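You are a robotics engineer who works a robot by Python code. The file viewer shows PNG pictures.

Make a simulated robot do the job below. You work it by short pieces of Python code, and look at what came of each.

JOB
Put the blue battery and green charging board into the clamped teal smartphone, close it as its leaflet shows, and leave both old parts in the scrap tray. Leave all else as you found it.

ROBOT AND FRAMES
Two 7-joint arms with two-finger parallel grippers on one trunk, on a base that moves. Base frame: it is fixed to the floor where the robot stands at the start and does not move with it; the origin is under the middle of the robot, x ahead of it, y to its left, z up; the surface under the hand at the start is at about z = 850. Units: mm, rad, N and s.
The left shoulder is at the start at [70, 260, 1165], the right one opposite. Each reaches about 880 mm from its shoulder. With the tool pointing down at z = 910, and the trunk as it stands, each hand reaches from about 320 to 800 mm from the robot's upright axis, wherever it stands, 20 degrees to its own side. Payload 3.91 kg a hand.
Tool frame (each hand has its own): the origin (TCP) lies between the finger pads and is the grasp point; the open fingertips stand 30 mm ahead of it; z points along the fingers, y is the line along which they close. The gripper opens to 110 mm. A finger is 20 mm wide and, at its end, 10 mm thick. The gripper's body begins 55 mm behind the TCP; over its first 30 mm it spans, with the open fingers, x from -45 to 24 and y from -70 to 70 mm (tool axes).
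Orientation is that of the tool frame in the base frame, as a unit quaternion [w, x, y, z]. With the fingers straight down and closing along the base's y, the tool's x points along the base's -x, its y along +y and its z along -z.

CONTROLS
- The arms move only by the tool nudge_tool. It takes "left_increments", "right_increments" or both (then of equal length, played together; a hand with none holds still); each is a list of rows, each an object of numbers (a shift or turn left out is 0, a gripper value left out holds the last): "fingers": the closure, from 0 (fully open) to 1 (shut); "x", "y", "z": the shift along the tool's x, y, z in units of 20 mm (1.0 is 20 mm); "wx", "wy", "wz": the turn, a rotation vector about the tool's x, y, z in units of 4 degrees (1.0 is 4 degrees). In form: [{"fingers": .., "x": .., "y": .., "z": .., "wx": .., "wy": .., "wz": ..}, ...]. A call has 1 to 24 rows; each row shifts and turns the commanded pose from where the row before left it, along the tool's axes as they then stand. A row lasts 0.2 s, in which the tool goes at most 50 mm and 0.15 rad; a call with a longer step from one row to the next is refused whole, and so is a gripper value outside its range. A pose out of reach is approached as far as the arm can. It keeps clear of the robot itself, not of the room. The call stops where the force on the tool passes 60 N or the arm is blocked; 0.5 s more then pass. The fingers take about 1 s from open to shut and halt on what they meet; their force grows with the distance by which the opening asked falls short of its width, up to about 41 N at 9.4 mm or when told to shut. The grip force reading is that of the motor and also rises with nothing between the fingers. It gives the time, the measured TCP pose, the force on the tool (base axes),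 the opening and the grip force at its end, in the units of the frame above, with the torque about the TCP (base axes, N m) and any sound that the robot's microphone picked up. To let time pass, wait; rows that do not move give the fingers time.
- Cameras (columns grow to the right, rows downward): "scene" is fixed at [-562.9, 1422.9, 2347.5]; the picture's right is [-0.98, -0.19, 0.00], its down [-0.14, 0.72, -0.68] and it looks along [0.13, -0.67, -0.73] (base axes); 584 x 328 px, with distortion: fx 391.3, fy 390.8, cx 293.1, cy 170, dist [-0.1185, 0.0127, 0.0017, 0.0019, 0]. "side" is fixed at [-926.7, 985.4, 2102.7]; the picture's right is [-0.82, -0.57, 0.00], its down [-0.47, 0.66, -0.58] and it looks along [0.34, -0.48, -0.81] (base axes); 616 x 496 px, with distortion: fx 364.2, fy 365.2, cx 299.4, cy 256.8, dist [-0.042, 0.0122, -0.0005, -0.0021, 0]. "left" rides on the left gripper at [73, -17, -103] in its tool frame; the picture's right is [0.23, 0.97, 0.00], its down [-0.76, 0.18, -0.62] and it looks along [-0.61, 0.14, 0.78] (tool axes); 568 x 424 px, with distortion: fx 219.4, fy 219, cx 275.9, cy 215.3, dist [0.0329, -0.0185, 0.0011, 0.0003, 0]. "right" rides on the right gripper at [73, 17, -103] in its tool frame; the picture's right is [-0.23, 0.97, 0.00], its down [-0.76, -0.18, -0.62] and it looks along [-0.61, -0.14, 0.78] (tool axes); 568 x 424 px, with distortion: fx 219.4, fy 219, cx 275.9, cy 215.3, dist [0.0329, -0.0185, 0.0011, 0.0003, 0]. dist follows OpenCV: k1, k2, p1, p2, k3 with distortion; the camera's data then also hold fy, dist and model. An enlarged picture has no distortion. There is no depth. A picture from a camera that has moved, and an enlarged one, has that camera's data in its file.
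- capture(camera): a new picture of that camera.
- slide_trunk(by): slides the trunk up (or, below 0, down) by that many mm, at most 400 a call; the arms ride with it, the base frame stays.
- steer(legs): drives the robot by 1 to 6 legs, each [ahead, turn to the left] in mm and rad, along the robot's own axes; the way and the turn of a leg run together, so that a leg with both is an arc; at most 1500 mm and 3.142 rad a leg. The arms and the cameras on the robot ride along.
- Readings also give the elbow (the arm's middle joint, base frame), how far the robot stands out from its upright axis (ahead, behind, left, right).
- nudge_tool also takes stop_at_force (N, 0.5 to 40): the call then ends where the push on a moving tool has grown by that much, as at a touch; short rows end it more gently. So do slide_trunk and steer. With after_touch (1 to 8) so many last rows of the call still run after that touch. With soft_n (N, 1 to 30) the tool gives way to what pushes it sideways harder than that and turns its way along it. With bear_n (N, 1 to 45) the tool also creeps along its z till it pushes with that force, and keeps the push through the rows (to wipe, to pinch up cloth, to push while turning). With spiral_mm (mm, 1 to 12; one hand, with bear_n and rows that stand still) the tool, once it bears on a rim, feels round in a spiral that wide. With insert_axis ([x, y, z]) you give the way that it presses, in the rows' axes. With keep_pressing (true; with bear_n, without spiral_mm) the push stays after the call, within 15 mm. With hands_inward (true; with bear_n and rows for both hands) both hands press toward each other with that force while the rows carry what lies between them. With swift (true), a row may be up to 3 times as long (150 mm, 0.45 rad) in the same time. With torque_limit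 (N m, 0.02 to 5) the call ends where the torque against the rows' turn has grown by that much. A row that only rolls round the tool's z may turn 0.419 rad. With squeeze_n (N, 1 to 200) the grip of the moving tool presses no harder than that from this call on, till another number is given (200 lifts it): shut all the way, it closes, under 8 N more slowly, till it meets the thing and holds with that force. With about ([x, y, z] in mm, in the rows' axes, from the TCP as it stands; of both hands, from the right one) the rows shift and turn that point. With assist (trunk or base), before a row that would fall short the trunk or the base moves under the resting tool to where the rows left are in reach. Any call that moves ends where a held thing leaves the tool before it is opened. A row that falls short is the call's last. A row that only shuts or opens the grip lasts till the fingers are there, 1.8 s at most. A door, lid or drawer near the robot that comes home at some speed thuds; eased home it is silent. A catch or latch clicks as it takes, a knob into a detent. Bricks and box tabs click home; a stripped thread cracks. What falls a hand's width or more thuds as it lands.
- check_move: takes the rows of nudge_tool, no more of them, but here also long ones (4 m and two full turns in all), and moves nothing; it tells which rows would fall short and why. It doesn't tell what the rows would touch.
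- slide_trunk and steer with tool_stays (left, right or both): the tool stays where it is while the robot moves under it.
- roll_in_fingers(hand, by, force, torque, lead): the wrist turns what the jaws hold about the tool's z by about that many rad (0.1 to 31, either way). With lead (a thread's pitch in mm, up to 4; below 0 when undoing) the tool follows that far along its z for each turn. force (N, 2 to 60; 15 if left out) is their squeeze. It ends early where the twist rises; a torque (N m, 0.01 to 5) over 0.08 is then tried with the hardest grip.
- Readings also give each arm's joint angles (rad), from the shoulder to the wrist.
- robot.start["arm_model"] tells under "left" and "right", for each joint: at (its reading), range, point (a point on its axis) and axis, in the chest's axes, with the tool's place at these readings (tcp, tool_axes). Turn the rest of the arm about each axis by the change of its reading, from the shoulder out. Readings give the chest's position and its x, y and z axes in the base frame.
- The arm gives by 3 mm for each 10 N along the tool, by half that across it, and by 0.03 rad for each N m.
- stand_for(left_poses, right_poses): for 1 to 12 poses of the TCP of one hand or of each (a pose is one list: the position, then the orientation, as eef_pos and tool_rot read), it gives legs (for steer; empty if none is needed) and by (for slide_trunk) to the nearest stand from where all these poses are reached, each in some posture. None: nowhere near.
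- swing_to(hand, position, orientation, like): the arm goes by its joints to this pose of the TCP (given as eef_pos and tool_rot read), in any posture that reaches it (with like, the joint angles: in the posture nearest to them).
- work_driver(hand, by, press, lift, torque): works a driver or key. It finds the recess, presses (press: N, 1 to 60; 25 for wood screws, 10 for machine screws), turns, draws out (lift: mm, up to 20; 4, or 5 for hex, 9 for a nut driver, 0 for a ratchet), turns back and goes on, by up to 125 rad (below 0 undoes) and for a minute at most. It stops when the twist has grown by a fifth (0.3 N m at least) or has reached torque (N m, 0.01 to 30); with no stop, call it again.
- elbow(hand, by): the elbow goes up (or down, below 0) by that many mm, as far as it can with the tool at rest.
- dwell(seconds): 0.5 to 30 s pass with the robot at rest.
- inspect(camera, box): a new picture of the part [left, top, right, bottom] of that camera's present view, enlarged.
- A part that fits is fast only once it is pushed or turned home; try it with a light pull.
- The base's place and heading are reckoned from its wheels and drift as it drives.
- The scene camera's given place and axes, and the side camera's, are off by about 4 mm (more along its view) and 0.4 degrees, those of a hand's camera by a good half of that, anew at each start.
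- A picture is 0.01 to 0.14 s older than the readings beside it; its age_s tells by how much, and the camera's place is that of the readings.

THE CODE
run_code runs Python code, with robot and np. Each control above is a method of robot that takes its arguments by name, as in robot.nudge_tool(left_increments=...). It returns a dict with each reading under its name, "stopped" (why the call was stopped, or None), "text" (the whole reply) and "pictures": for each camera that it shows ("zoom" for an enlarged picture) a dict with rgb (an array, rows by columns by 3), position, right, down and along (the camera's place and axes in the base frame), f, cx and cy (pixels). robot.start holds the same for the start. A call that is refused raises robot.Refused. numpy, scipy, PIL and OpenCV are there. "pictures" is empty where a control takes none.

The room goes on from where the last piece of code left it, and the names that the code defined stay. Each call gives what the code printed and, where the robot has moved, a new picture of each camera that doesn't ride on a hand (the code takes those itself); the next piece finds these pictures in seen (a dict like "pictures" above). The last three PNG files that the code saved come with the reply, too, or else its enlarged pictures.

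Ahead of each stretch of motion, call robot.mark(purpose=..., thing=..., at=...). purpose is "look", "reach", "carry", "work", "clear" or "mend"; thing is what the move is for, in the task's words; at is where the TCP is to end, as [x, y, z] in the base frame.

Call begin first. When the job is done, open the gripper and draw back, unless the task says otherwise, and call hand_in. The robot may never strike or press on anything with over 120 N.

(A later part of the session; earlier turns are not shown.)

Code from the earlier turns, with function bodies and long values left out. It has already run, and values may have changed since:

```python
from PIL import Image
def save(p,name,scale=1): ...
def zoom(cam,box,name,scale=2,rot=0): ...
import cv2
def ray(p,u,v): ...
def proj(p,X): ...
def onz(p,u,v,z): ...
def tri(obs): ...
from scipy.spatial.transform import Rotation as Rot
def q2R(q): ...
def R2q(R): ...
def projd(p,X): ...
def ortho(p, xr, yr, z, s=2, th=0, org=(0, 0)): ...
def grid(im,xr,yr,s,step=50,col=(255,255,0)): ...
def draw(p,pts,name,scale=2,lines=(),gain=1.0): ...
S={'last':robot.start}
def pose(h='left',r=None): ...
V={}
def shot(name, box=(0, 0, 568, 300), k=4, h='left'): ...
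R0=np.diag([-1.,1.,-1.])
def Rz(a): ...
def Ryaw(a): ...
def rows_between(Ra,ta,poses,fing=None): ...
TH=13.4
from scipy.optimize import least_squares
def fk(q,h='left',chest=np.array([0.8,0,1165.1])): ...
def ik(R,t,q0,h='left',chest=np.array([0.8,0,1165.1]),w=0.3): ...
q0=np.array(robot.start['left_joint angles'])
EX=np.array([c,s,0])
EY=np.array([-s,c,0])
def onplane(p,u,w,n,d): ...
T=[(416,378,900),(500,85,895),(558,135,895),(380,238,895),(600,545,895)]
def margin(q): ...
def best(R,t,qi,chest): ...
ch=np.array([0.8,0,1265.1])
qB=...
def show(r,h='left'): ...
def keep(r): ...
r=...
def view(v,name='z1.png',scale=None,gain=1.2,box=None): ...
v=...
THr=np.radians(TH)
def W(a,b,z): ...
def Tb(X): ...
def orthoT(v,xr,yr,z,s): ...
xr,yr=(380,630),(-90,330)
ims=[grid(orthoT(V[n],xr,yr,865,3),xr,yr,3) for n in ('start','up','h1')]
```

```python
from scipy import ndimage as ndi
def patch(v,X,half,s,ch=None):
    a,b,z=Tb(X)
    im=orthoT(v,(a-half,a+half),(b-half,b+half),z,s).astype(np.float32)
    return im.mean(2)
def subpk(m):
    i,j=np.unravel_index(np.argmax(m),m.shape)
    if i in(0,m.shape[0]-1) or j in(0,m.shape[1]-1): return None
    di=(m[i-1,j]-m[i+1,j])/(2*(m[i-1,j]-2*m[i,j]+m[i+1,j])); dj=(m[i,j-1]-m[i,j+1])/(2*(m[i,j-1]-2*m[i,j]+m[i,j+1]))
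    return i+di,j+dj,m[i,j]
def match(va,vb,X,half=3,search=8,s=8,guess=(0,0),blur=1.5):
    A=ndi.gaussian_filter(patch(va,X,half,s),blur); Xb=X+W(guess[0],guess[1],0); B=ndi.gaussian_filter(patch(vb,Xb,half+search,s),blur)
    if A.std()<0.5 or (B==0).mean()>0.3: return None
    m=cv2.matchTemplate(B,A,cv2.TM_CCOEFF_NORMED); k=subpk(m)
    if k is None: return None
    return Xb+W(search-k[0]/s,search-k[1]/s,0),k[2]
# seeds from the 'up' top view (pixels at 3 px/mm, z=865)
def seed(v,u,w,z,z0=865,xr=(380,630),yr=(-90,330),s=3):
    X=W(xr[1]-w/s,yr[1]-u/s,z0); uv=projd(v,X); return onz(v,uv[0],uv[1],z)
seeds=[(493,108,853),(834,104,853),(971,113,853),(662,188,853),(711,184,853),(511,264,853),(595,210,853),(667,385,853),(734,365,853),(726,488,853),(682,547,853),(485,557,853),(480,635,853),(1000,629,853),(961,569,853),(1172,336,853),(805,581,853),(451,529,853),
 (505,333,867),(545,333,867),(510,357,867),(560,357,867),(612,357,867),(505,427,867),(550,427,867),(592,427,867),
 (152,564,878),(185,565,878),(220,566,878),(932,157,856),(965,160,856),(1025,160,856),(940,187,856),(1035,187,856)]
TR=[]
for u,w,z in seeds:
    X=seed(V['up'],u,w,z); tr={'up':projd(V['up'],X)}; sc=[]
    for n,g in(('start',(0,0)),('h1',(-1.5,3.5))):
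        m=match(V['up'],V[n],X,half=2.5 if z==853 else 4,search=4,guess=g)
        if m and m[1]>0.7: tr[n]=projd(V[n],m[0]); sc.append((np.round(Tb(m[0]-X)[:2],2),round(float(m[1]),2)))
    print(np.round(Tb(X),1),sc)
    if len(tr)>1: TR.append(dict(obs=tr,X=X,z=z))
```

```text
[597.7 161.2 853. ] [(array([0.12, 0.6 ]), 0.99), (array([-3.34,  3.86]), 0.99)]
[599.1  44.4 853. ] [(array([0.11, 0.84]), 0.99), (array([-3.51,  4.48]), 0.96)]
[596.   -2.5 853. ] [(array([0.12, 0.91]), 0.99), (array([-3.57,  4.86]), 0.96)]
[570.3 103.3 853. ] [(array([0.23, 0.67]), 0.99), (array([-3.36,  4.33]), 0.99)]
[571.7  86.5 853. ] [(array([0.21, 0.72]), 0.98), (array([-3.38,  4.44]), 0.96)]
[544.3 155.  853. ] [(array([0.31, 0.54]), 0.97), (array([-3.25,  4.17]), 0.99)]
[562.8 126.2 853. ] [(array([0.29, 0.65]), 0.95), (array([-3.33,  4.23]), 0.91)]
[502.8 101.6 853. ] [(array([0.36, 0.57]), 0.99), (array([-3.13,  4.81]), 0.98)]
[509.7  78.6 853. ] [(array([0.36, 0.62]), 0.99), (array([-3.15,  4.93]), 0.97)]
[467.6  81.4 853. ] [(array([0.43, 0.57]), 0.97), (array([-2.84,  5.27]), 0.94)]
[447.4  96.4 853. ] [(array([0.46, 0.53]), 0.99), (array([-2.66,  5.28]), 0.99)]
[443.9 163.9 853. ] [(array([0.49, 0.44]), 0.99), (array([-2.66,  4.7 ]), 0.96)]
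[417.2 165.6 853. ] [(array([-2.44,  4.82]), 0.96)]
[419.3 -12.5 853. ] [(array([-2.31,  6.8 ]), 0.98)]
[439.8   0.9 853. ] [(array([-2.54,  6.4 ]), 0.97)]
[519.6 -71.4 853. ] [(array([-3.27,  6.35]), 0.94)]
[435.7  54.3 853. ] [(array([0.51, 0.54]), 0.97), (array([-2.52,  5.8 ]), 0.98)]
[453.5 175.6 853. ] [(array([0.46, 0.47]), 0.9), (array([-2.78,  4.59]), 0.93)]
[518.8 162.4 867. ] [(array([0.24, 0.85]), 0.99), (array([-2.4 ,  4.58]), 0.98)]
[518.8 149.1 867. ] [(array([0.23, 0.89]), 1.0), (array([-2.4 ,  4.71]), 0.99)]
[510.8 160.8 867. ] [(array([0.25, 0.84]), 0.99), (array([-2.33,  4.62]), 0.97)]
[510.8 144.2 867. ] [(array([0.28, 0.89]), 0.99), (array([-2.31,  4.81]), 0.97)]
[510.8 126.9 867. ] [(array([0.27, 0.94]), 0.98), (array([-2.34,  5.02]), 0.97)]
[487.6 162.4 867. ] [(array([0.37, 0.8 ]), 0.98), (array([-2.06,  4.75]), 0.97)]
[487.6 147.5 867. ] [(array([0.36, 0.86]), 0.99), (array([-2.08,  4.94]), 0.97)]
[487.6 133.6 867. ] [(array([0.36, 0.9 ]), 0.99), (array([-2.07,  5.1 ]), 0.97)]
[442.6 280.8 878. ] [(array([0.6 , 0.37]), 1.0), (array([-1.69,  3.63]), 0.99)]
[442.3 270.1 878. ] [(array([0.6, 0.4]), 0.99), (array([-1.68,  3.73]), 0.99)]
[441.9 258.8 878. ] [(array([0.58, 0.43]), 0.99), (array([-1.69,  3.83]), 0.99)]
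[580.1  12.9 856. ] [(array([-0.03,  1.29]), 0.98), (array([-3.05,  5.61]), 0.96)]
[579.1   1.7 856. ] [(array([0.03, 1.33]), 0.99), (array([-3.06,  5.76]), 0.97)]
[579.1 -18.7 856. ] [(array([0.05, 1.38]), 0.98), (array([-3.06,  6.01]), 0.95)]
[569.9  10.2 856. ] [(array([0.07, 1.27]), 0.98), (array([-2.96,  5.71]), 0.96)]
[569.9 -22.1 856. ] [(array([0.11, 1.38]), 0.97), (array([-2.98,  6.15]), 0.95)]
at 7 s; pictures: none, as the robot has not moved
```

```python
def Cm(g):
    M=np.stack([g['right'],g['down'],g['along']],1); U,_,Vt=np.linalg.svd(M); return U@Vt
CAL={'m':np.zeros(6)}
def campose(v,m,e=np.zeros(6)):
    C=Cm(v['given']); p=v['given']['position']
    return Rot.from_rotvec(np.radians(e[3:])).as_matrix()@C@Rot.from_rotvec(np.radians(m[3:])).as_matrix(), p+C@m[:3]+e[:3]
def setpose(v,e=np.zeros(6)):
    C,p=campose(v,CAL['m'],e); v['right'],v['down'],v['along'],v['position']=C[:,0],C[:,1],C[:,2],p; v['e']=e
def BA(TR,sp=0.4,sr=0.05,verbose=True):
    names=sorted({n for t in TR for n in t['obs']}); nv=len(names)
    idx={n:[i for i,t in enumerate(TR) if n in t['obs']] for n in names}
    uv={n:np.array([TR[i]['obs'][n] for i in idx[n]]) for n in names}
    def f(x):
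        m=x[:6]; E=x[6:6+6*nv].reshape(nv,6); P=x[6+6*nv:].reshape(-1,3); out=[m[:3]/2.5,m[3:]/0.25,(E[:,:3]/sp).ravel(),(E[:,3:]/sr).ravel()]
        for k,n in enumerate(names):
            v=V[n]; C,p=campose(v,m,E[k]); d=(P[idx[n]]-p)@C
            out.append(((np.stack([v['cx']+v['f']*d[:,0]/d[:,2],v['cy']+v['f']*d[:,1]/d[:,2]],1)-uv[n])/0.3).ravel())
        return np.concatenate(out)
    x0=np.r_[CAL['m'],np.zeros(6*nv),np.array([t['X'] for t in TR]).ravel()]
    s=least_squares(f,x0,loss='soft_l1',f_scale=3,x_scale='jac')
    x=s.x; CAL['m']=x[:6]; E=x[6:6+6*nv].reshape(nv,6); P=x[6+6*nv:].reshape(-1,3)
    for v in V.values(): setpose(v)
    for k,n in enumerate(names): setpose(V[n],E[k])
    for t,p in zip(TR,P): t['X']=p
    cov=np.linalg.inv(s.jac.T@s.jac)
    if verbose:
        print('mount',np.round(x[:6],2),'sd',np.round(np.sqrt(np.diag(cov)[:6]),2),'rms px',0.3*np.sqrt(np.mean(s.fun[6+6*nv:]**2)))
        for k,n in enumerate(names): print('  ',n,np.round(E[k],2))
BA(TR)
for t in TR: print(t['z'],np.round(Tb(t['X']),2))
v=V['h1']; Cg=v['R'].T@Cm(v['given']); print('mount shift in tool',Cg@CAL['m'][:3])
```

```text
mount [ 1.68 -2.76 -2.15 -0.32  0.06  0.05] sd [0.42 1.71 2.11 0.04 0.16 0.2 ] rms px 0.03036020889930131
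   h1 [ 0.05 -0.01 -0.08 -0.    0.    0.03]
   start [-0.07 -0.05  0.2   0.01 -0.02 -0.01]
   up [ 0.02  0.06 -0.13 -0.    0.01 -0.02]
853 [597.1  162.89 851.8 ]
853 [598.42  45.74 851.68]
853 [595.3   -1.31 851.64]
853 [569.57 104.9  851.72]
853 [570.94  88.04 851.66]
853 [543.45 156.83 851.79]
853 [562.01 127.99 851.83]
853 [501.81 103.43 851.81]
853 [508.7   80.39 851.75]
853 [466.46  83.28 851.75]
853 [446.22  98.44 851.77]
853 [442.81 166.   851.78]
853 [416.08 167.81 851.86]
853 [418.09 -10.35 851.82]
853 [438.66   2.87 851.77]
853 [518.6  -69.84 851.75]
853 [434.58  56.35 851.81]
853 [452.41 177.68 851.82]
867 [518.12 163.32 863.19]
867 [518.12 149.92 863.16]
867 [510.07 161.65 863.17]
867 [510.08 144.92 863.16]
867 [510.06 127.56 863.21]
867 [486.66 163.37 863.15]
867 [486.64 148.34 863.17]
867 [486.64 134.29 863.16]
878 [441.3  282.75 874.47]
878 [440.98 271.99 874.47]
878 [440.64 260.59 874.48]
856 [579.91  12.77 852.55]
856 [578.87   1.55 852.62]
856 [578.89 -19.06 852.57]
856 [569.64  10.1  852.61]
856 [569.64 -22.43 852.58]
mount shift in tool [3.79037454 0.84623445 0.04148055]
at 7 s; pictures: none, as the robot has not moved
```

```python
fa=robot.inspect(camera='left',box=[165,140,215,200])['pictures']['zoom']
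fb=robot.inspect(camera='left',box=[325,175,375,225])['pictures']['zoom']
print(fa['f'],fa['cx'],fa['cy'],fb['f'],fb['cx'],fb['cy'])
view(fa,'z1.png',scale=2,gain=1.5);view(fb,'z2.png',scale=2,gain=1.5)
```

```text
1543.6 884.8 528.6 1850.5 -338.0 339.7
at 7 s; pictures: z1.png, z2.png
```

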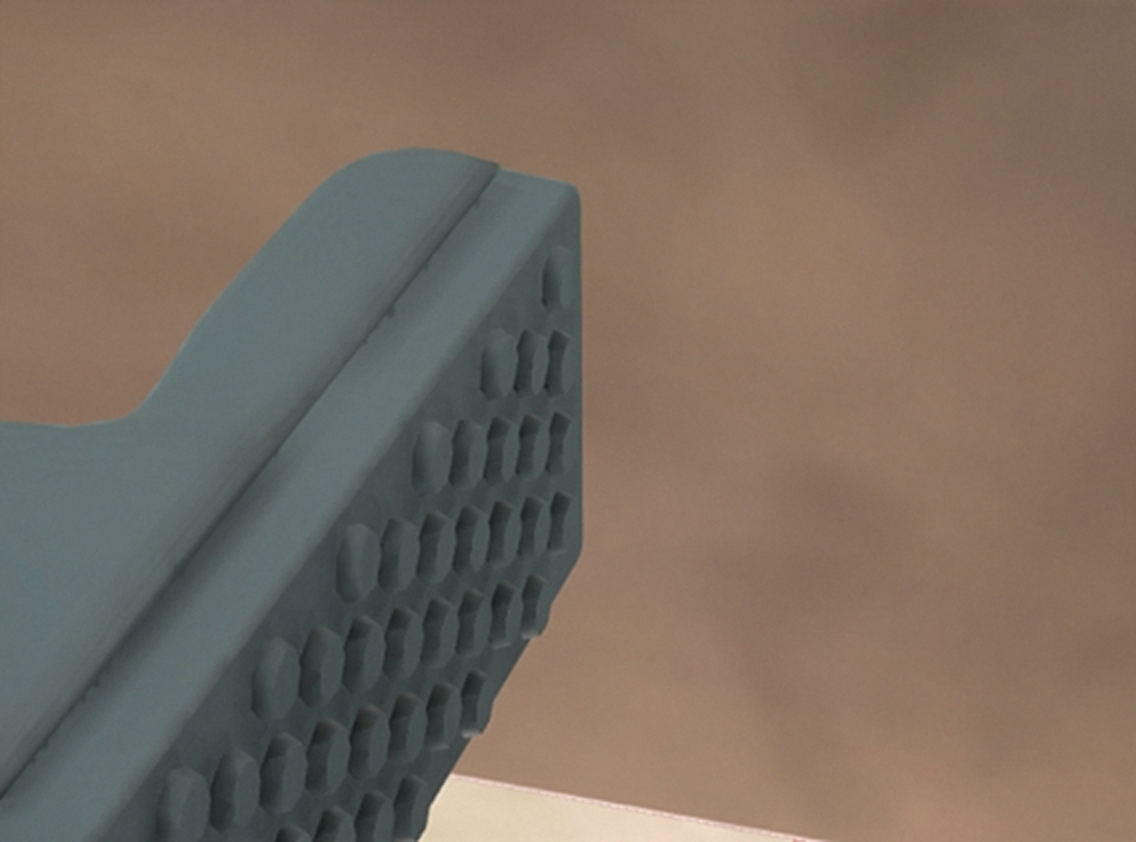

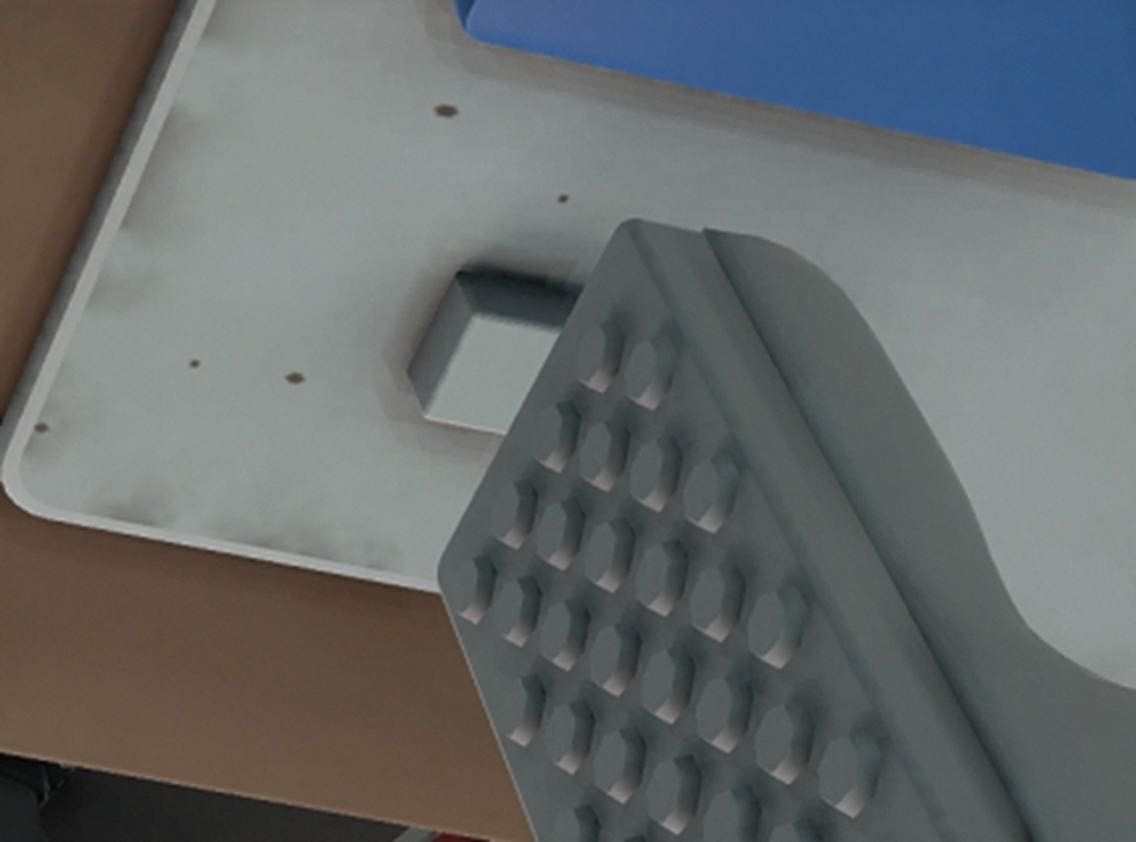

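```python
Cg=np.mean([V[n]['R'].T@Cm(V[n]['given']) for n in V],0); U,_,Vt=np.linalg.svd(Cg); Cg=U@Vt
print(np.round(Cg,4))
Ct=Cg@Rot.from_rotvec(np.radians(CAL['m'][3:])).as_matrix()
def nrm(p,u,w): return np.array([((u+.5)/2-.5-p['cx'])/p['f'],((w+.5)/2-.5-p['cy'])/p['f']])
obs=[nrm(fa,581,185),nrm(fa,583,554),nrm(fb,624,214),nrm(fb,435,577)]
for dl in (0,0.5,1.0):
    def f(x):
        P=np.array([[x[3],-55.05-dl,30],[-x[3],-55.05-dl,30],[x[3],55.05+dl,30],[-x[3],55.05+dl,30]])
        d=(P-x[:3])@Ct; return ((d[:,:2]/d[:,2:]-np.array(obs))*1500).ravel()
    s=least_squares(f,[73,-17,-103,10]); print(dl,np.round(s.x,2),np.round(s.fun,1))
```

```text
[[ 0.2272 -0.7613 -0.6074]
 [ 0.9739  0.1784  0.1406]
 [ 0.0013 -0.6234  0.7819]]
0 [  76.59  -16.06 -101.82    9.65] [-0.6  1.1  0.1  1.6  0.6 -1.  -0.1 -2. ]
0.5 [  77.28  -16.2  -103.02    9.74] [-0.6  1.1  0.1  1.6  0.6 -1.  -0.1 -2. ]
1.0 [  77.98  -16.35 -104.22    9.82] [-0.6  1.1  0.1  1.6  0.6 -1.  -0.1 -2. ]
at 7 s; pictures: none, as the robot has not moved
```

```python
MOUNT=np.array([77.28,-16.2,-103.02])
def tool_of(v):
    C=np.stack([v['right'],v['down'],v['along']],1); Rt=C@Ct.T; return Rt,v['position']-Rt@MOUNT
def rep(n):
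    v=V[n]; Rt,tt=tool_of(v); print(n,'true tcp',np.round(Tb(tt),2),'true-read',np.round(Tb(tt-v['t']),2),'rot',np.round(Rz(-TH)@Rot.from_matrix(Rt@Ryaw(TH+180).T).as_rotvec(degrees=True),2))
for n in V: rep(n)
def top(v,xr,yr,z,s,name,step=10,gain=1.3):
    im=np.clip(orthoT(v,xr,yr,z,s).astype(float)*gain,0,255).astype(np.uint8)
    if step: im=grid(im,xr,yr,s,step)
    if name: Image.fromarray(im).save(name)
    return im
a=top(V['h1'],(390,595),(220,325),874,5,None); b=top(V['up'],(390,595),(220,325),874,5,None)
Image.fromarray(np.hstack([a,b])).save('z1.png')
zoom('side',[120,172,170,208],'z2.png'); zoom('scene',[122,182,170,208],'z3.png');
```

```text
start true tcp [ 535.03  327.59 1096.59] true-read [-1.27 -0.35 -2.31] rot [ 7.0000e-02 -0.0000e+00  1.6659e+02]
up true tcp [ 535.6   327.67 1196.03] true-read [-1.09 -0.18 -3.17] rot [ 1.000e-01 -7.000e-02  1.666e+02]
h1 true tcp [ 491.88  271.33 1007.81] true-read [-0.71 -0.82 -2.49] rot [0.04 0.13 0.05]
12.08 times; it has an f, cx and cy of its own
11.46 times; it has an f, cx and cy of its own
at 7 s; pictures: z1.png, z2.png, z3.png
```

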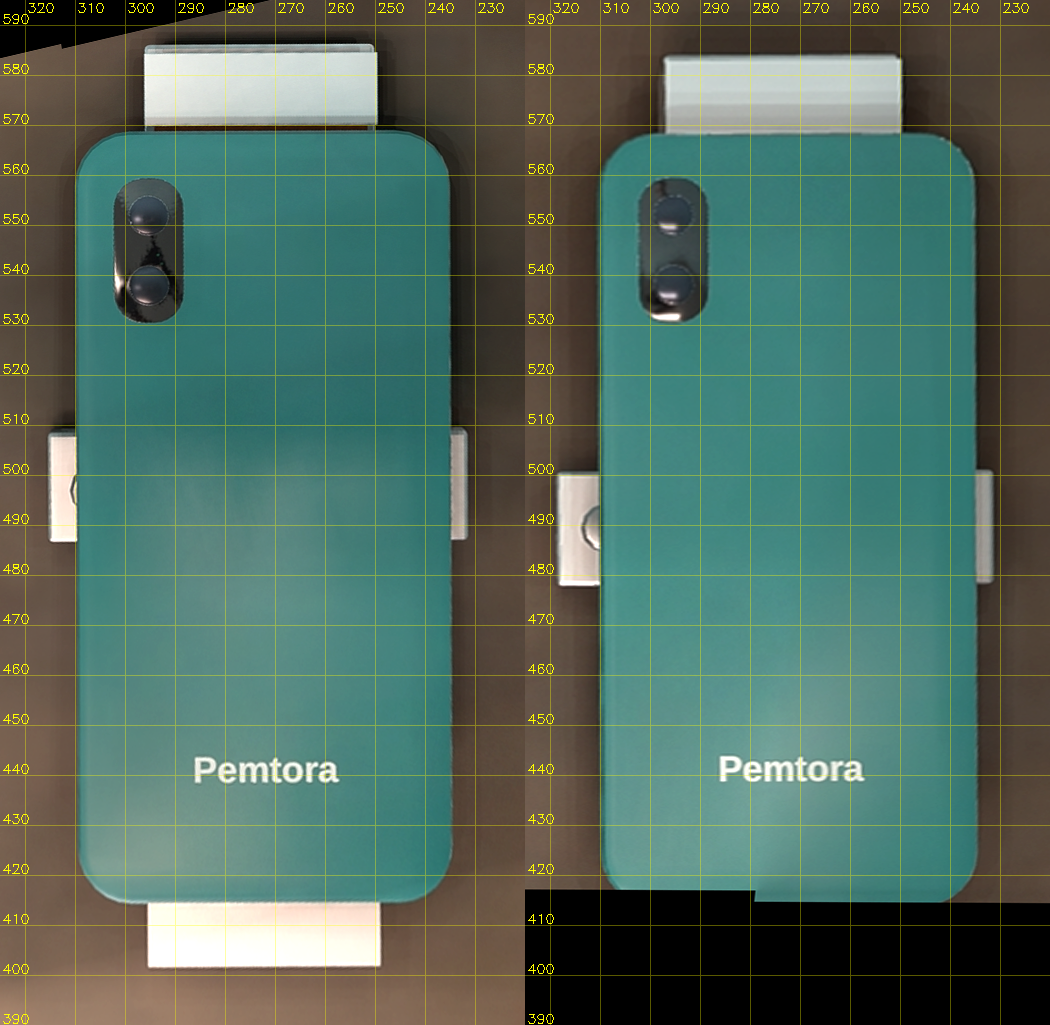

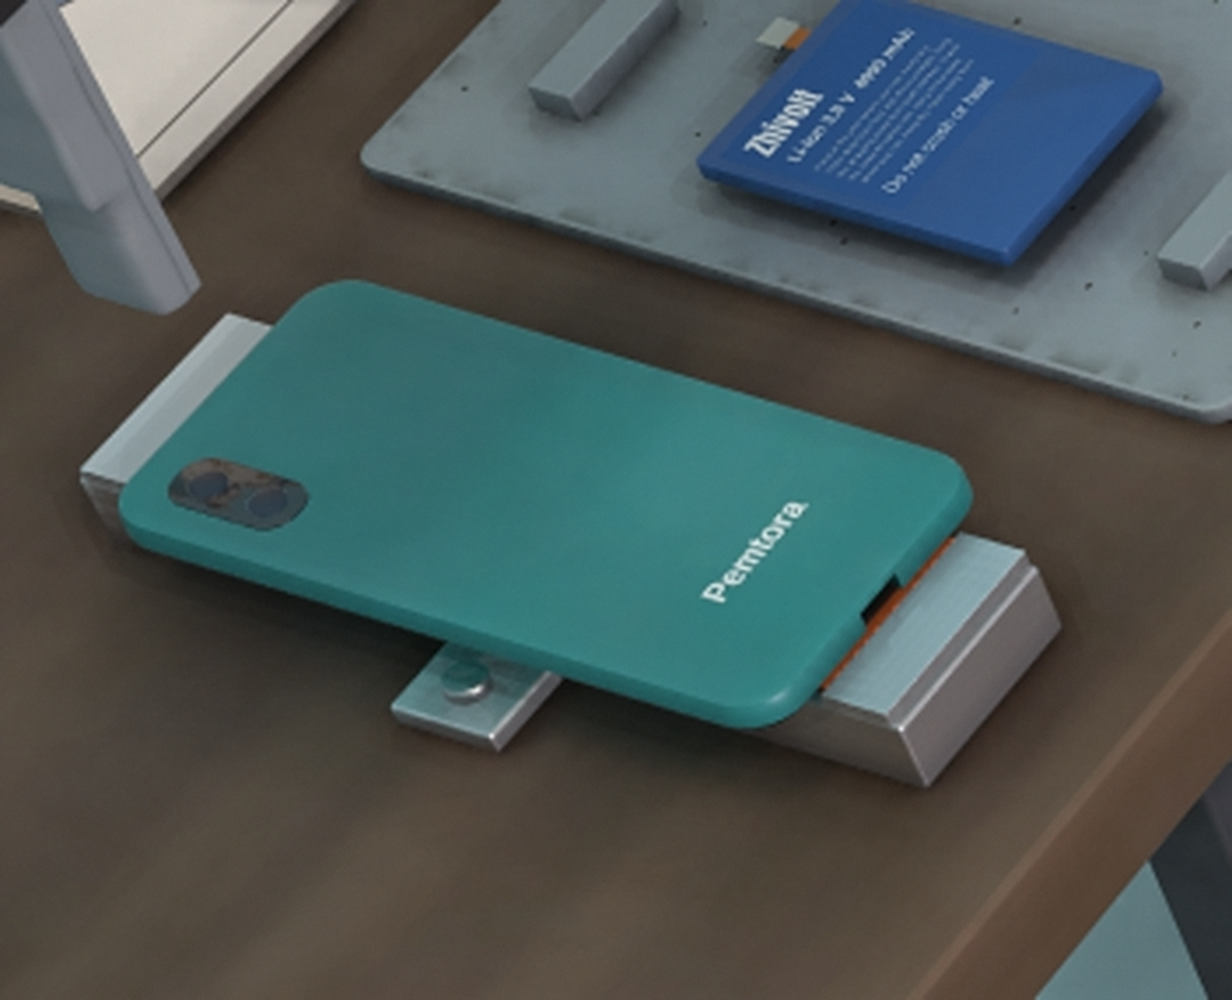

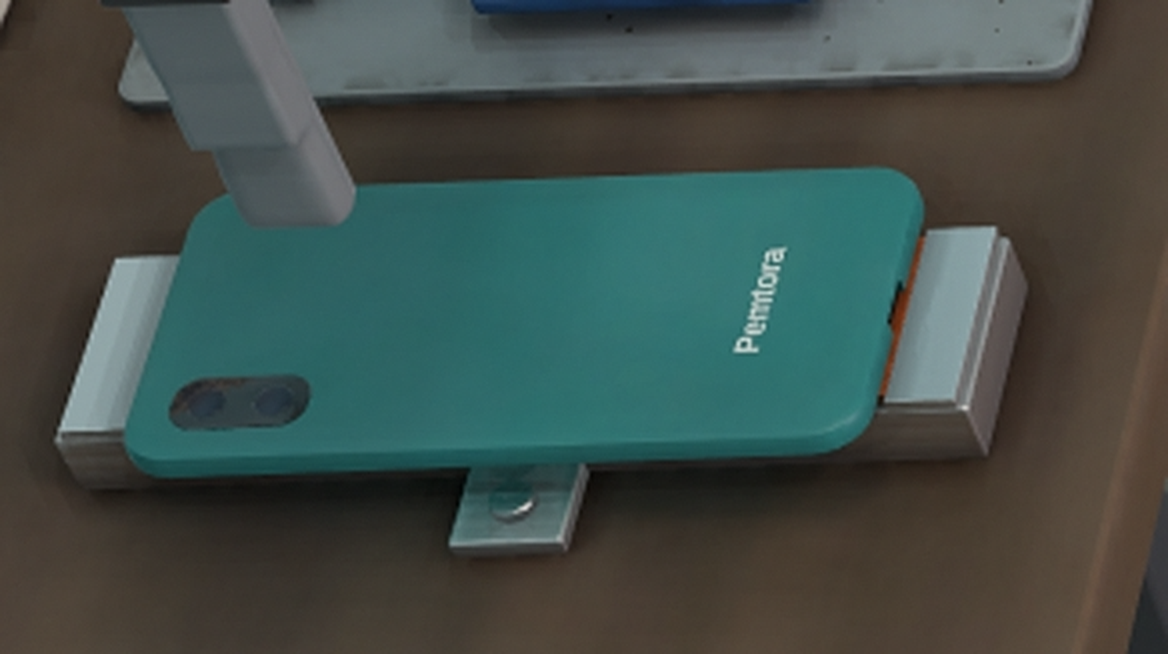

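```python
def samp(v,P):
    uv=projd(v,P).astype(np.float32)
    return cv2.remap(v['rgb'].astype(np.float32),uv[...,0],uv[...,1],cv2.INTER_CUBIC)
def edge(v,axis,pos,rng_,z,w=1.2,n=8,ch=None,sign=0,blur=0.12):
    # axis 'x': an edge at x'=pos running along y'; axis 'y': an edge at y'=pos running along x'
    ds=np.arange(-w,w+1e-6,0.03); seg=np.linspace(rng_[0],rng_[1],n+1); out=[]
    for i in range(n):
        ss=np.linspace(seg[i],seg[i+1],24); D,Sg=np.meshgrid(pos+ds,ss)
        A,B=(D,Sg) if axis=='x' else (Sg,D)
        P=A[...,None]*EX+B[...,None]*EY+np.array([0,0,z])
        pr=samp(v,P).mean(0); g=ndi.gaussian_filter1d(pr,blur/0.03,axis=0,order=1)
        g=np.linalg.norm(g,axis=1) if ch is None else (g@np.array(ch,float))
        if ch is not None: g=np.abs(g) if sign==0 else g*sign
        j=np.argmax(g); out.append((ss.mean(),pos+ds[j]))
    o=np.array(out); mid=np.mean(rng_)
    k=np.polyfit(o[:,0]-mid,o[:,1],1); res=o[:,1]-np.polyval(k,o[:,0]-mid)
    good=np.abs(res)<max(0.06,2*np.median(np.abs(res))*1.5)
    if good.sum()>=3: k=np.polyfit(o[good,0]-mid,o[good,1],1); res=o[:,1]-np.polyval(k,o[:,0]-mid)
    ang=np.degrees(np.arctan(k[0]))*(1 if axis=='y' else -1)
    return round(float(k[1]),2),round(float(ang),2),round(float(np.std(res)),2)
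G=(-1,1,0)
for n in ('h1','up'):
    v=V[n]; print(n,'left',edge(v,'y',309.5,(430,555),873,ch=G),'right',edge(v,'y',234.7,(430,555),873,ch=G),'far',edge(v,'x',568.7,(250,295),873,ch=G),'near',edge(v,'x',414.5,(250,295),873,ch=G))
a=top(V['h1'],(400,610),(-70,200),858.8,4.5,'z1.png'); b=top(V['up'],(400,610),(-70,200),858.8,4.5,'z2.png')
```

```text
h1 left (309.83, 0.24, 0.05) right (234.8, 0.2, 0.01) far (568.96, 0.23, 0.01) near (413.98, 0.19, 0.02)
up left (310.14, 0.23, 0.04) right (234.77, 0.25, 0.03) far (568.36, 0.31, 0.09) near (414.26, 1.77, 0.39)
at 7 s; pictures: z1.png, z2.png
```

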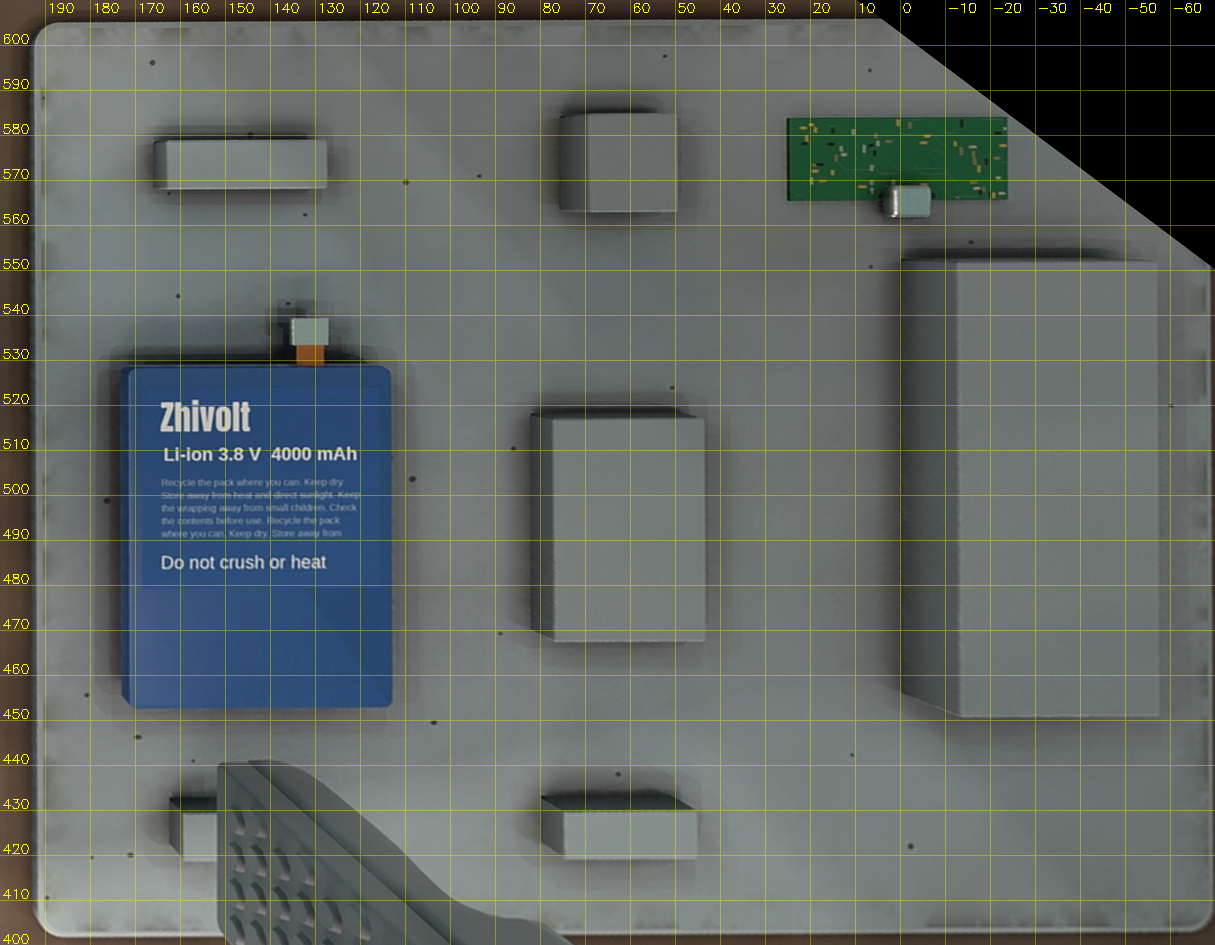

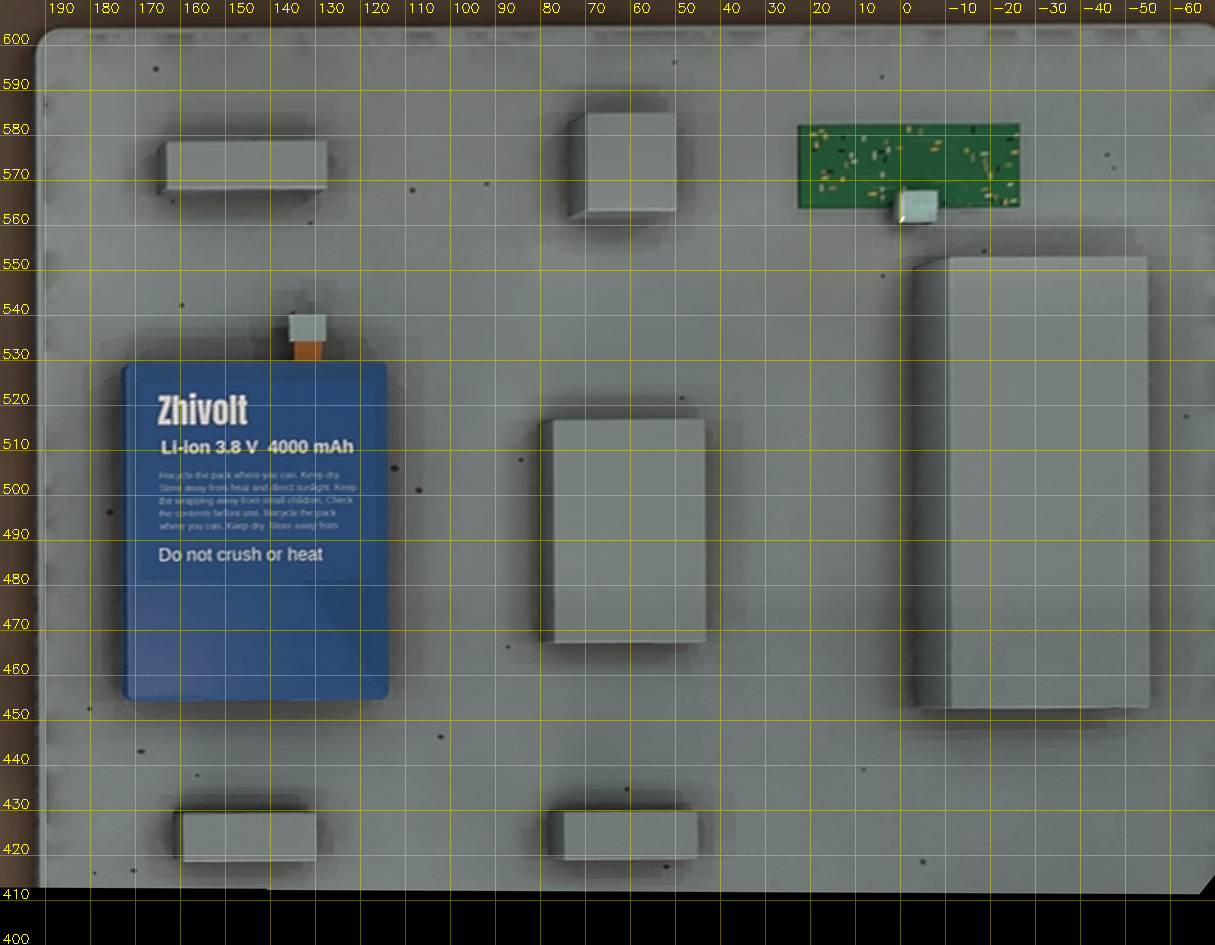

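```python
def now():
    p=robot.capture(camera='left')['pictures']['left']
    v={'given':{k:p[k] for k in('position','right','down','along')}}; setpose(v); return tool_of(v)
def RT(yaw=0,rx=0,ry=0):
    # tool straight down, camera on the far side; yaw and tilts (deg) in the table frame
    return Rz(TH)@Rot.from_rotvec([rx,ry,0],degrees=True).as_matrix()@Rz(yaw+180)@R0
def desc(R,t): return np.round(Tb(t),2),np.round(Rz(-TH)@Rot.from_matrix(R@RT().T).as_rotvec(degrees=True),2)
def fo(mm): return 1-mm/110.
def path(Ra,ta,way,Rb,vmax=170,acc=500,rad=25,nmin=2):
    pts=[ta]+[np.array(w,float) for w in way]; dense=[pts[0]]
    for i in range(1,len(pts)-1):
        a,b,c_=pts[i-1],pts[i],pts[i+1]; l1,l2=np.linalg.norm(b-a),np.linalg.norm(c_-b)
        r1=min(rad,l1*0.5); r2=min(rad,l2*0.5)
        p0=b+(a-b)/max(l1,1e-9)*r1; p2=b+(c_-b)/max(l2,1e-9)*r2
        for u in np.linspace(0,1,15): dense.append((1-u)**2*p0+2*u*(1-u)*b+u*u*p2)
    dense.append(pts[-1]); dense=np.array(dense); sl=np.r_[0,np.cumsum(np.linalg.norm(np.diff(dense,axis=0),axis=1))]; L=sl[-1]
    rv=Rot.from_matrix(Ra.T@Rb).as_rotvec()
    Tt=max(1.57*L/vmax,np.sqrt(4.93*L/acc),1.57*np.linalg.norm(rv)/0.6); n=int(min(24,max(nmin,np.ceil(Tt/0.2))))
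    out=[]
    for i in range(1,n+1):
        u=0.5-0.5*np.cos(np.pi*i/n)
        out.append((Ra@Rot.from_rotvec(rv*u).as_matrix(),np.array([np.interp(u*L,sl,dense[:,k]) for k in range(3)])))
    return out
def go(way,R=None,opening=None,frm=None,fstart=0,vmax=170,rad=25,nmin=2,tail=0,**kw):
    Ra,ta=frm or now(); R=Ra if R is None else R
    ps=path(Ra,ta,[W(*w) for w in way],R,vmax=vmax,rad=rad,nmin=nmin); ps+= [ps[-1]]*tail
    fing=[None]*len(ps)
    if opening is not None: fing[min(len(ps)-1,int(fstart*len(ps)))]=fo(opening)
    r=keep(robot.nudge_tool(left_increments=rows_between(Ra,ta,ps,fing),**kw))
    print('   rows',len(ps),'now',*desc(*now())); return r
def mark(purpose,thing,w): robot.mark(purpose=purpose,thing=thing,at=[round(float(a),1) for a in W(*w)])
PH=0.22
mark('reach','back cover of the teal smartphone',(491.5,272.3,899))
r=go([(491.5,272.3,899)],RT(PH),opening=88,frm=tool_of(V['h1']),vmax=130)
v=shot('cov0',box=(80,0,480,300),k=4); setpose(v); rep('cov0'); view(v,scale=0.8)
```

```text
t 8.7 pos [415.1 377.7 899.3] tab [491.33 271.22] rot [-0.01  0.11  0.04] F [0.1, 0.4, -0.5] M [0.03, -0.01, -0.02] open 87.6 grip 0.1 stop None
    left joints allow a turn about the tool's z of : [2.618, -3.316]
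   rows 7 now [489.82 273.53 898.11] [-0.01  0.13  0.11]
cov0 true tcp [489.82 273.53 898.11] true-read [-1.51  2.31 -1.19] rot [-0.01  0.13  0.11]
at 9 s; pictures: scene, side, z1.png
```

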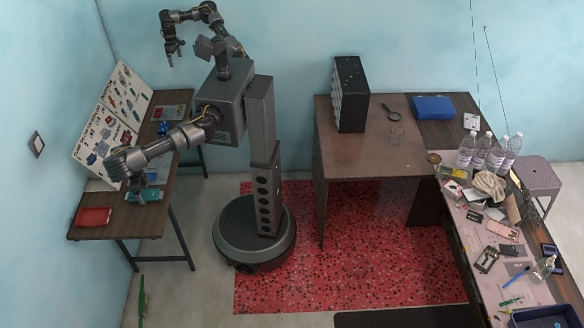

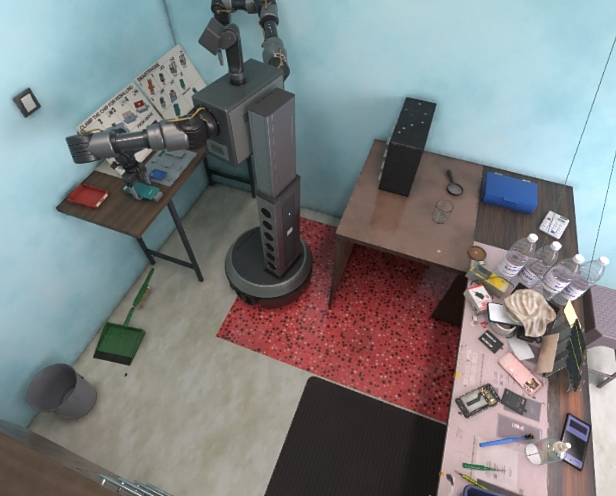

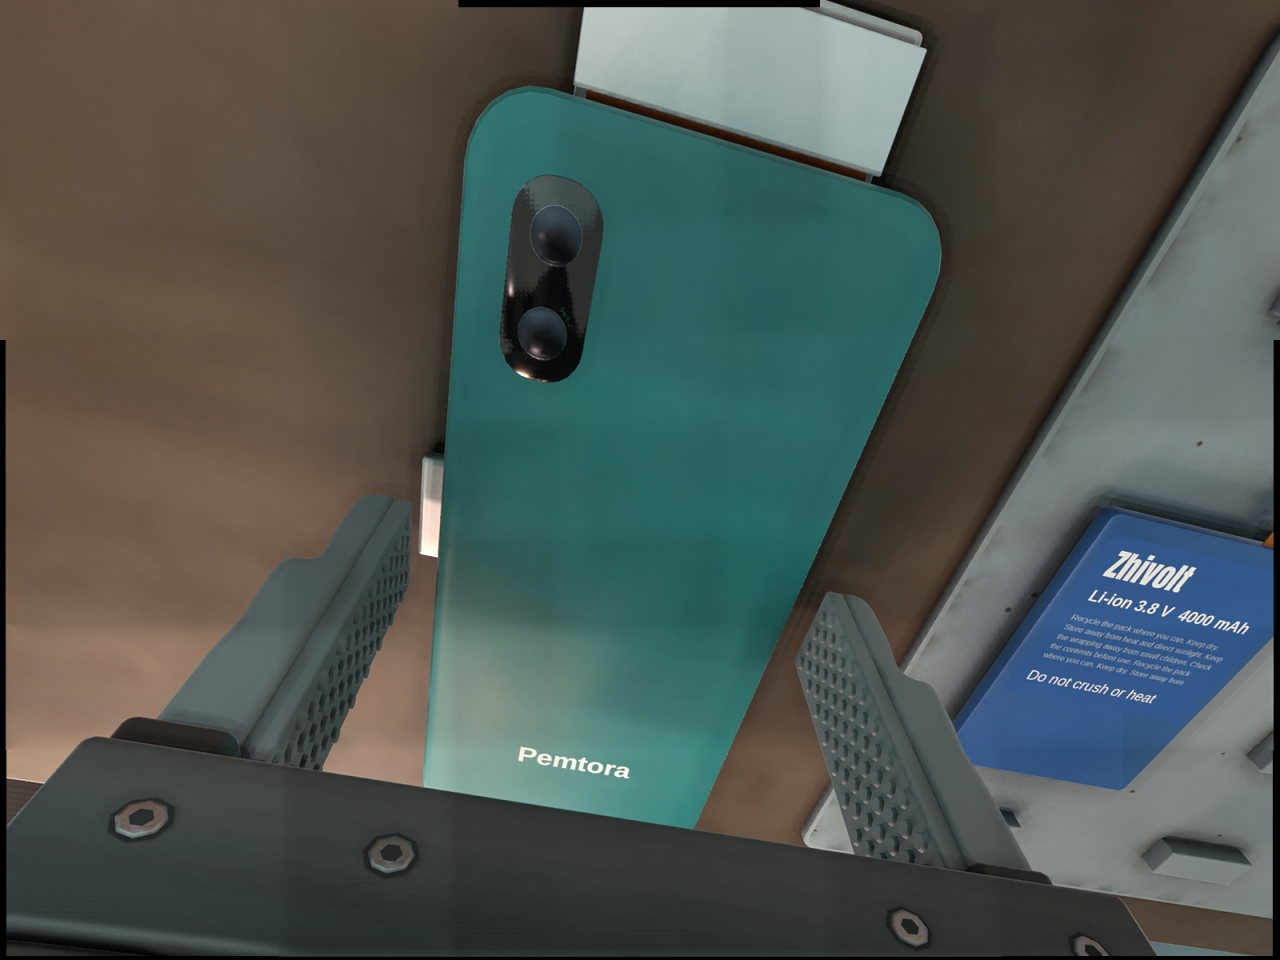

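```python
def inview(v,X,m=25):
    d=X-v['position']
    if d@v['along']<20: return False
    u,w=projd(v,X); return m<u<v['rgb'].shape[1]-m and m<w<v['rgb'].shape[0]-m
def addobs(n,trs,search=4,thr=0.85,verbose=False):
    v=V[n]; out=[]
    for t in trs:
        if t.get('gone') or not inview(v,t['X']): continue
        # reference: the view that sees it best
        cand=[k for k in t['obs'] if k!=n]
        ref=max(cand,key=lambda k: V[k]['f']*abs(V[k]['position'][2]-t['X'][2])/np.linalg.norm(V[k]['position']-t['X'])**2)
        Xr=onz(V[ref],*t['obs'][ref],t['X'][2])
        m=match(V[ref],v,Xr,half=t.get('half',2.5 if t['z']==853 else 4),search=search)
        if m and m[1]>thr: out.append((t,m[0],Tb(m[0]-Xr)[:2],m[1]))
    if not out: print('no matches'); return []
    D=np.array([o[2] for o in out]); med=np.median(D,0); res=[]
    for t,X,d,sc in out:
        ok=np.linalg.norm(d-med)<2.0
        if verbose: print(np.round(Tb(t['X']),1),np.round(d,2),round(float(sc),2),ok)
        if ok: res.append((t,projd(v,X)))
    return res
def locate(n,trs=None,sp=1.2,sr=0.12,store=False,verbose=False,search=4):
    v=V[n]; setpose(v)
    for it in range(2):
        res=addobs(n,trs or TR,search=search if it==0 else 1.5,verbose=verbose and it==0)
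        if len(res)<3: print('too few',len(res)); return
        P=np.array([t['X'] for t,_ in res]); uv=np.array([u for _,u in res])
        def f(e):
            C,p=campose(v,CAL['m'],e); d=(P-p)@C
            return np.r_[e[:3]/sp,e[3:]/sr,((np.stack([v['cx']+v['f']*d[:,0]/d[:,2],v['cy']+v['f']*d[:,1]/d[:,2]],1)-uv)/0.25).ravel()]
        s=least_squares(f,np.zeros(6),loss='soft_l1',f_scale=2); setpose(v,s.x)
    cov=np.linalg.inv(s.jac.T@s.jac)
    print(n,'n',len(res),'rms',round(0.25*np.sqrt(np.mean(s.fun[6:]**2)),2),'e',np.round(Tb(s.x[:3]),2),np.round(Rz(-TH)@s.x[3:],2),'sd',np.round(np.sqrt(np.diag(cov)),2)); rep(n)
    if store:
        for t,u in res: t['obs'][n]=u
locate('cov0',store=True,verbose=True)
BA(TR,sp=1.0,sr=0.1)
for n in V: rep(n)
for t in TR[::4]: print(t['z'],np.round(Tb(t['X']),2))
```

```text
[543.5 156.8 851.8] [-0.47  2.05] 0.98 True
[466.5  83.3 851.7] [-0.4   1.96] 0.97 True
[446.2  98.4 851.8] [-0.37  1.99] 0.99 True
[434.6  56.3 851.8] [-0.33  2.01] 0.99 True
[518.1 163.3 863.2] [-0.42  2.09] 0.99 True
[518.1 149.9 863.2] [-0.42  2.07] 0.99 True
[510.1 161.6 863.2] [-0.41  2.08] 0.99 True
[510.1 144.9 863.2] [-0.41  2.08] 0.99 True
[510.1 127.6 863.2] [-0.38  2.1 ] 0.99 True
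[486.7 163.4 863.1] [-0.4   2.07] 0.98 True
[486.6 148.3 863.2] [-0.38  2.08] 0.98 True
[486.6 134.3 863.2] [-0.38  2.07] 0.98 True
[441.3 282.7 874.5] [-0.22  1.9 ] 1.0 True
[441.  272.  874.5] [-0.22  1.92] 0.99 True
[440.6 260.6 874.5] [-0.23  1.94] 0.99 True
cov0 n 15 rms 0.05 e [ 0.58 -2.08  0.3 ] [ 0.06  0.01 -0.02] sd [0.13 0.06 0.07 0.02 0.04 0.02]
cov0 true tcp [490.37 271.59 898.41] true-read [-0.96  0.38 -0.89] rot [0.05 0.15 0.08]
mount [ 2.14 -2.7  -2.1  -0.3   0.05  0.04] sd [0.64 1.74 2.13 0.06 0.17 0.2 ] rms px 0.0271685910561163
   cov0 [ 0.61 -0.98  0.18  0.03  0.01 -0.01]
   h1 [-0.3   0.91 -0.21 -0.03  0.02  0.04]
   start [-0.26 -0.11  0.22  0.03 -0.03 -0.01]
   up [-0.04  0.17 -0.2  -0.01  0.01 -0.02]
start true tcp [ 534.9   328.06 1096.6 ] true-read [-1.4   0.12 -2.3 ] rot [ 7.0000e-02 -1.0000e-02  1.6659e+02]
up true tcp [ 535.6   328.23 1195.93] true-read [-1.09  0.39 -3.27] rot [ 1.3000e-01 -5.0000e-02  1.6661e+02]
h1 true tcp [ 491.78  271.81 1007.69] true-read [-0.8  -0.34 -2.61] rot [0.03 0.13 0.06]
cov0 true tcp [490.23 272.07 898.26] true-read [-1.1   0.85 -1.04] rot [0.04 0.12 0.1 ]
853 [597.   163.38 851.7 ]
853 [570.86  88.49 851.52]
853 [508.61  80.8  851.6 ]
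853 [415.95 168.23 851.7 ]
853 [434.47  56.7  851.61]
867 [509.97 162.1  863.05]
867 [486.53 148.78 863.02]
878 [440.5  261.03 874.29]
856 [569.57  10.51 852.46]
at 9 s; pictures: none, as the robot has not moved
```

```python
Ct=Cg@Rot.from_rotvec(np.radians(CAL['m'][3:])).as_matrix()
def fmount(dl=0.5):
    def f(x):
        P=np.array([[x[3],-55.05-dl,30],[-x[3],-55.05-dl,30],[x[3],55.05+dl,30],[-x[3],55.05+dl,30]])
        d=(P-x[:3])@Ct; return ((d[:,:2]/d[:,2:]-np.array(obs))*1500).ravel()
    return least_squares(f,[73,-17,-103,10]).x[:3]
MOUNT=fmount(); print(MOUNT)
for n in ('h1','up','cov0'):
    v=V[n]; print(n,'left',edge(v,'y',310,(450,555),873,ch=G),'right',edge(v,'y',235,(450,555),873,ch=G),'far',edge(v,'x',568.7,(250,295),873,ch=G),'near',edge(v,'x',414.5,(250,295),873,ch=G) if n=='h1' else '')
rep('cov0')
top(V['cov0'],(430,590),(215,330),873,7,'z1.png');
```

```text
[  77.25159979  -16.16491422 -103.04668666]
h1 left (310.33, 0.29, 0.04) right (235.32, 0.22, 0.02) far (568.86, 0.26, 0.01) near (413.95, 0.21, 0.01)
up left (310.66, 0.25, 0.07) right (235.33, 0.25, 0.04) far (568.21, 0.31, 0.1) near 
cov0 left (310.22, 0.3, 0.07) right (235.41, 0.24, 0.01) far (568.8, 0.28, 0.01) near 
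cov0 true tcp [490.23 272.08 898.26] true-read [-1.1   0.86 -1.04] rot [0.02 0.14 0.09]
at 9 s; pictures: z1.png
```

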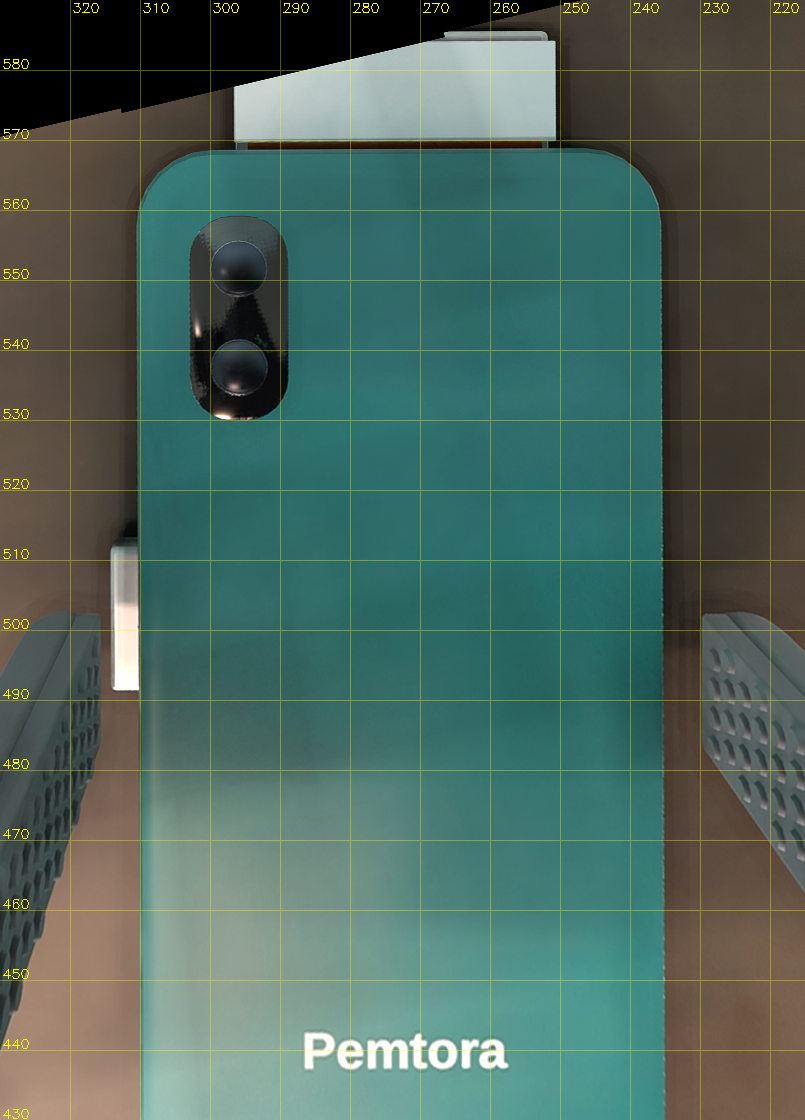

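```python
PH=0.25
def look(n,box=(80,0,520,300),k=4,trs=None,store=False,search=4):
    v=shot(n,box=box,k=k); locate(n,trs=trs,store=store,search=search); return v
def at(n): return tool_of(V[n])
for t in TR:
    if t['z']==878: t['gone']=True; t['part']='cover'
mark('reach','back cover of the teal smartphone',(491.4,272.8,898.7))
Ra,ta=at('cov0')
rows=rows_between(Ra,ta,[(RT(PH),W(491.4,272.8,898.7))]*2,[None,1.0])
r=keep(robot.nudge_tool(left_increments=rows,squeeze_n=35))
v=look('cov1'); view(v,scale=0.7)
print('left',edge(v,'y',310,(510,555),873,ch=G),'right',edge(v,'y',235,(510,555),873,ch=G),'far',edge(v,'x',568.7,(250,295),873,ch=G))
```

```text
t 10.2 pos [416.6 379.1 900.5] tab [493.11 272.23] rot [ 0.17 -0.44  0.15] F [-0.2, 0.2, -0.6] M [0.06, 0.02, -0.03] open 74.6 grip 32.3 stop None
    left joints allow a turn about the tool's z of : [2.618, -3.316]
cov1 n 16 rms 0.04 e [-0.59  1.04  0.61] [ 0.07 -0.01 -0.08] sd [0.09 0.06 0.11 0.02 0.03 0.01]
cov1 true tcp [492.12 272.61 898.41] true-read [-1.    0.38 -2.09] rot [-0.04 -0.33  0.09]
left (310.35, 0.4, 0.03) right (235.5, 0.24, 0.01) far (568.84, 0.31, 0.0)
at 10 s; pictures: scene, side, z1.png
```

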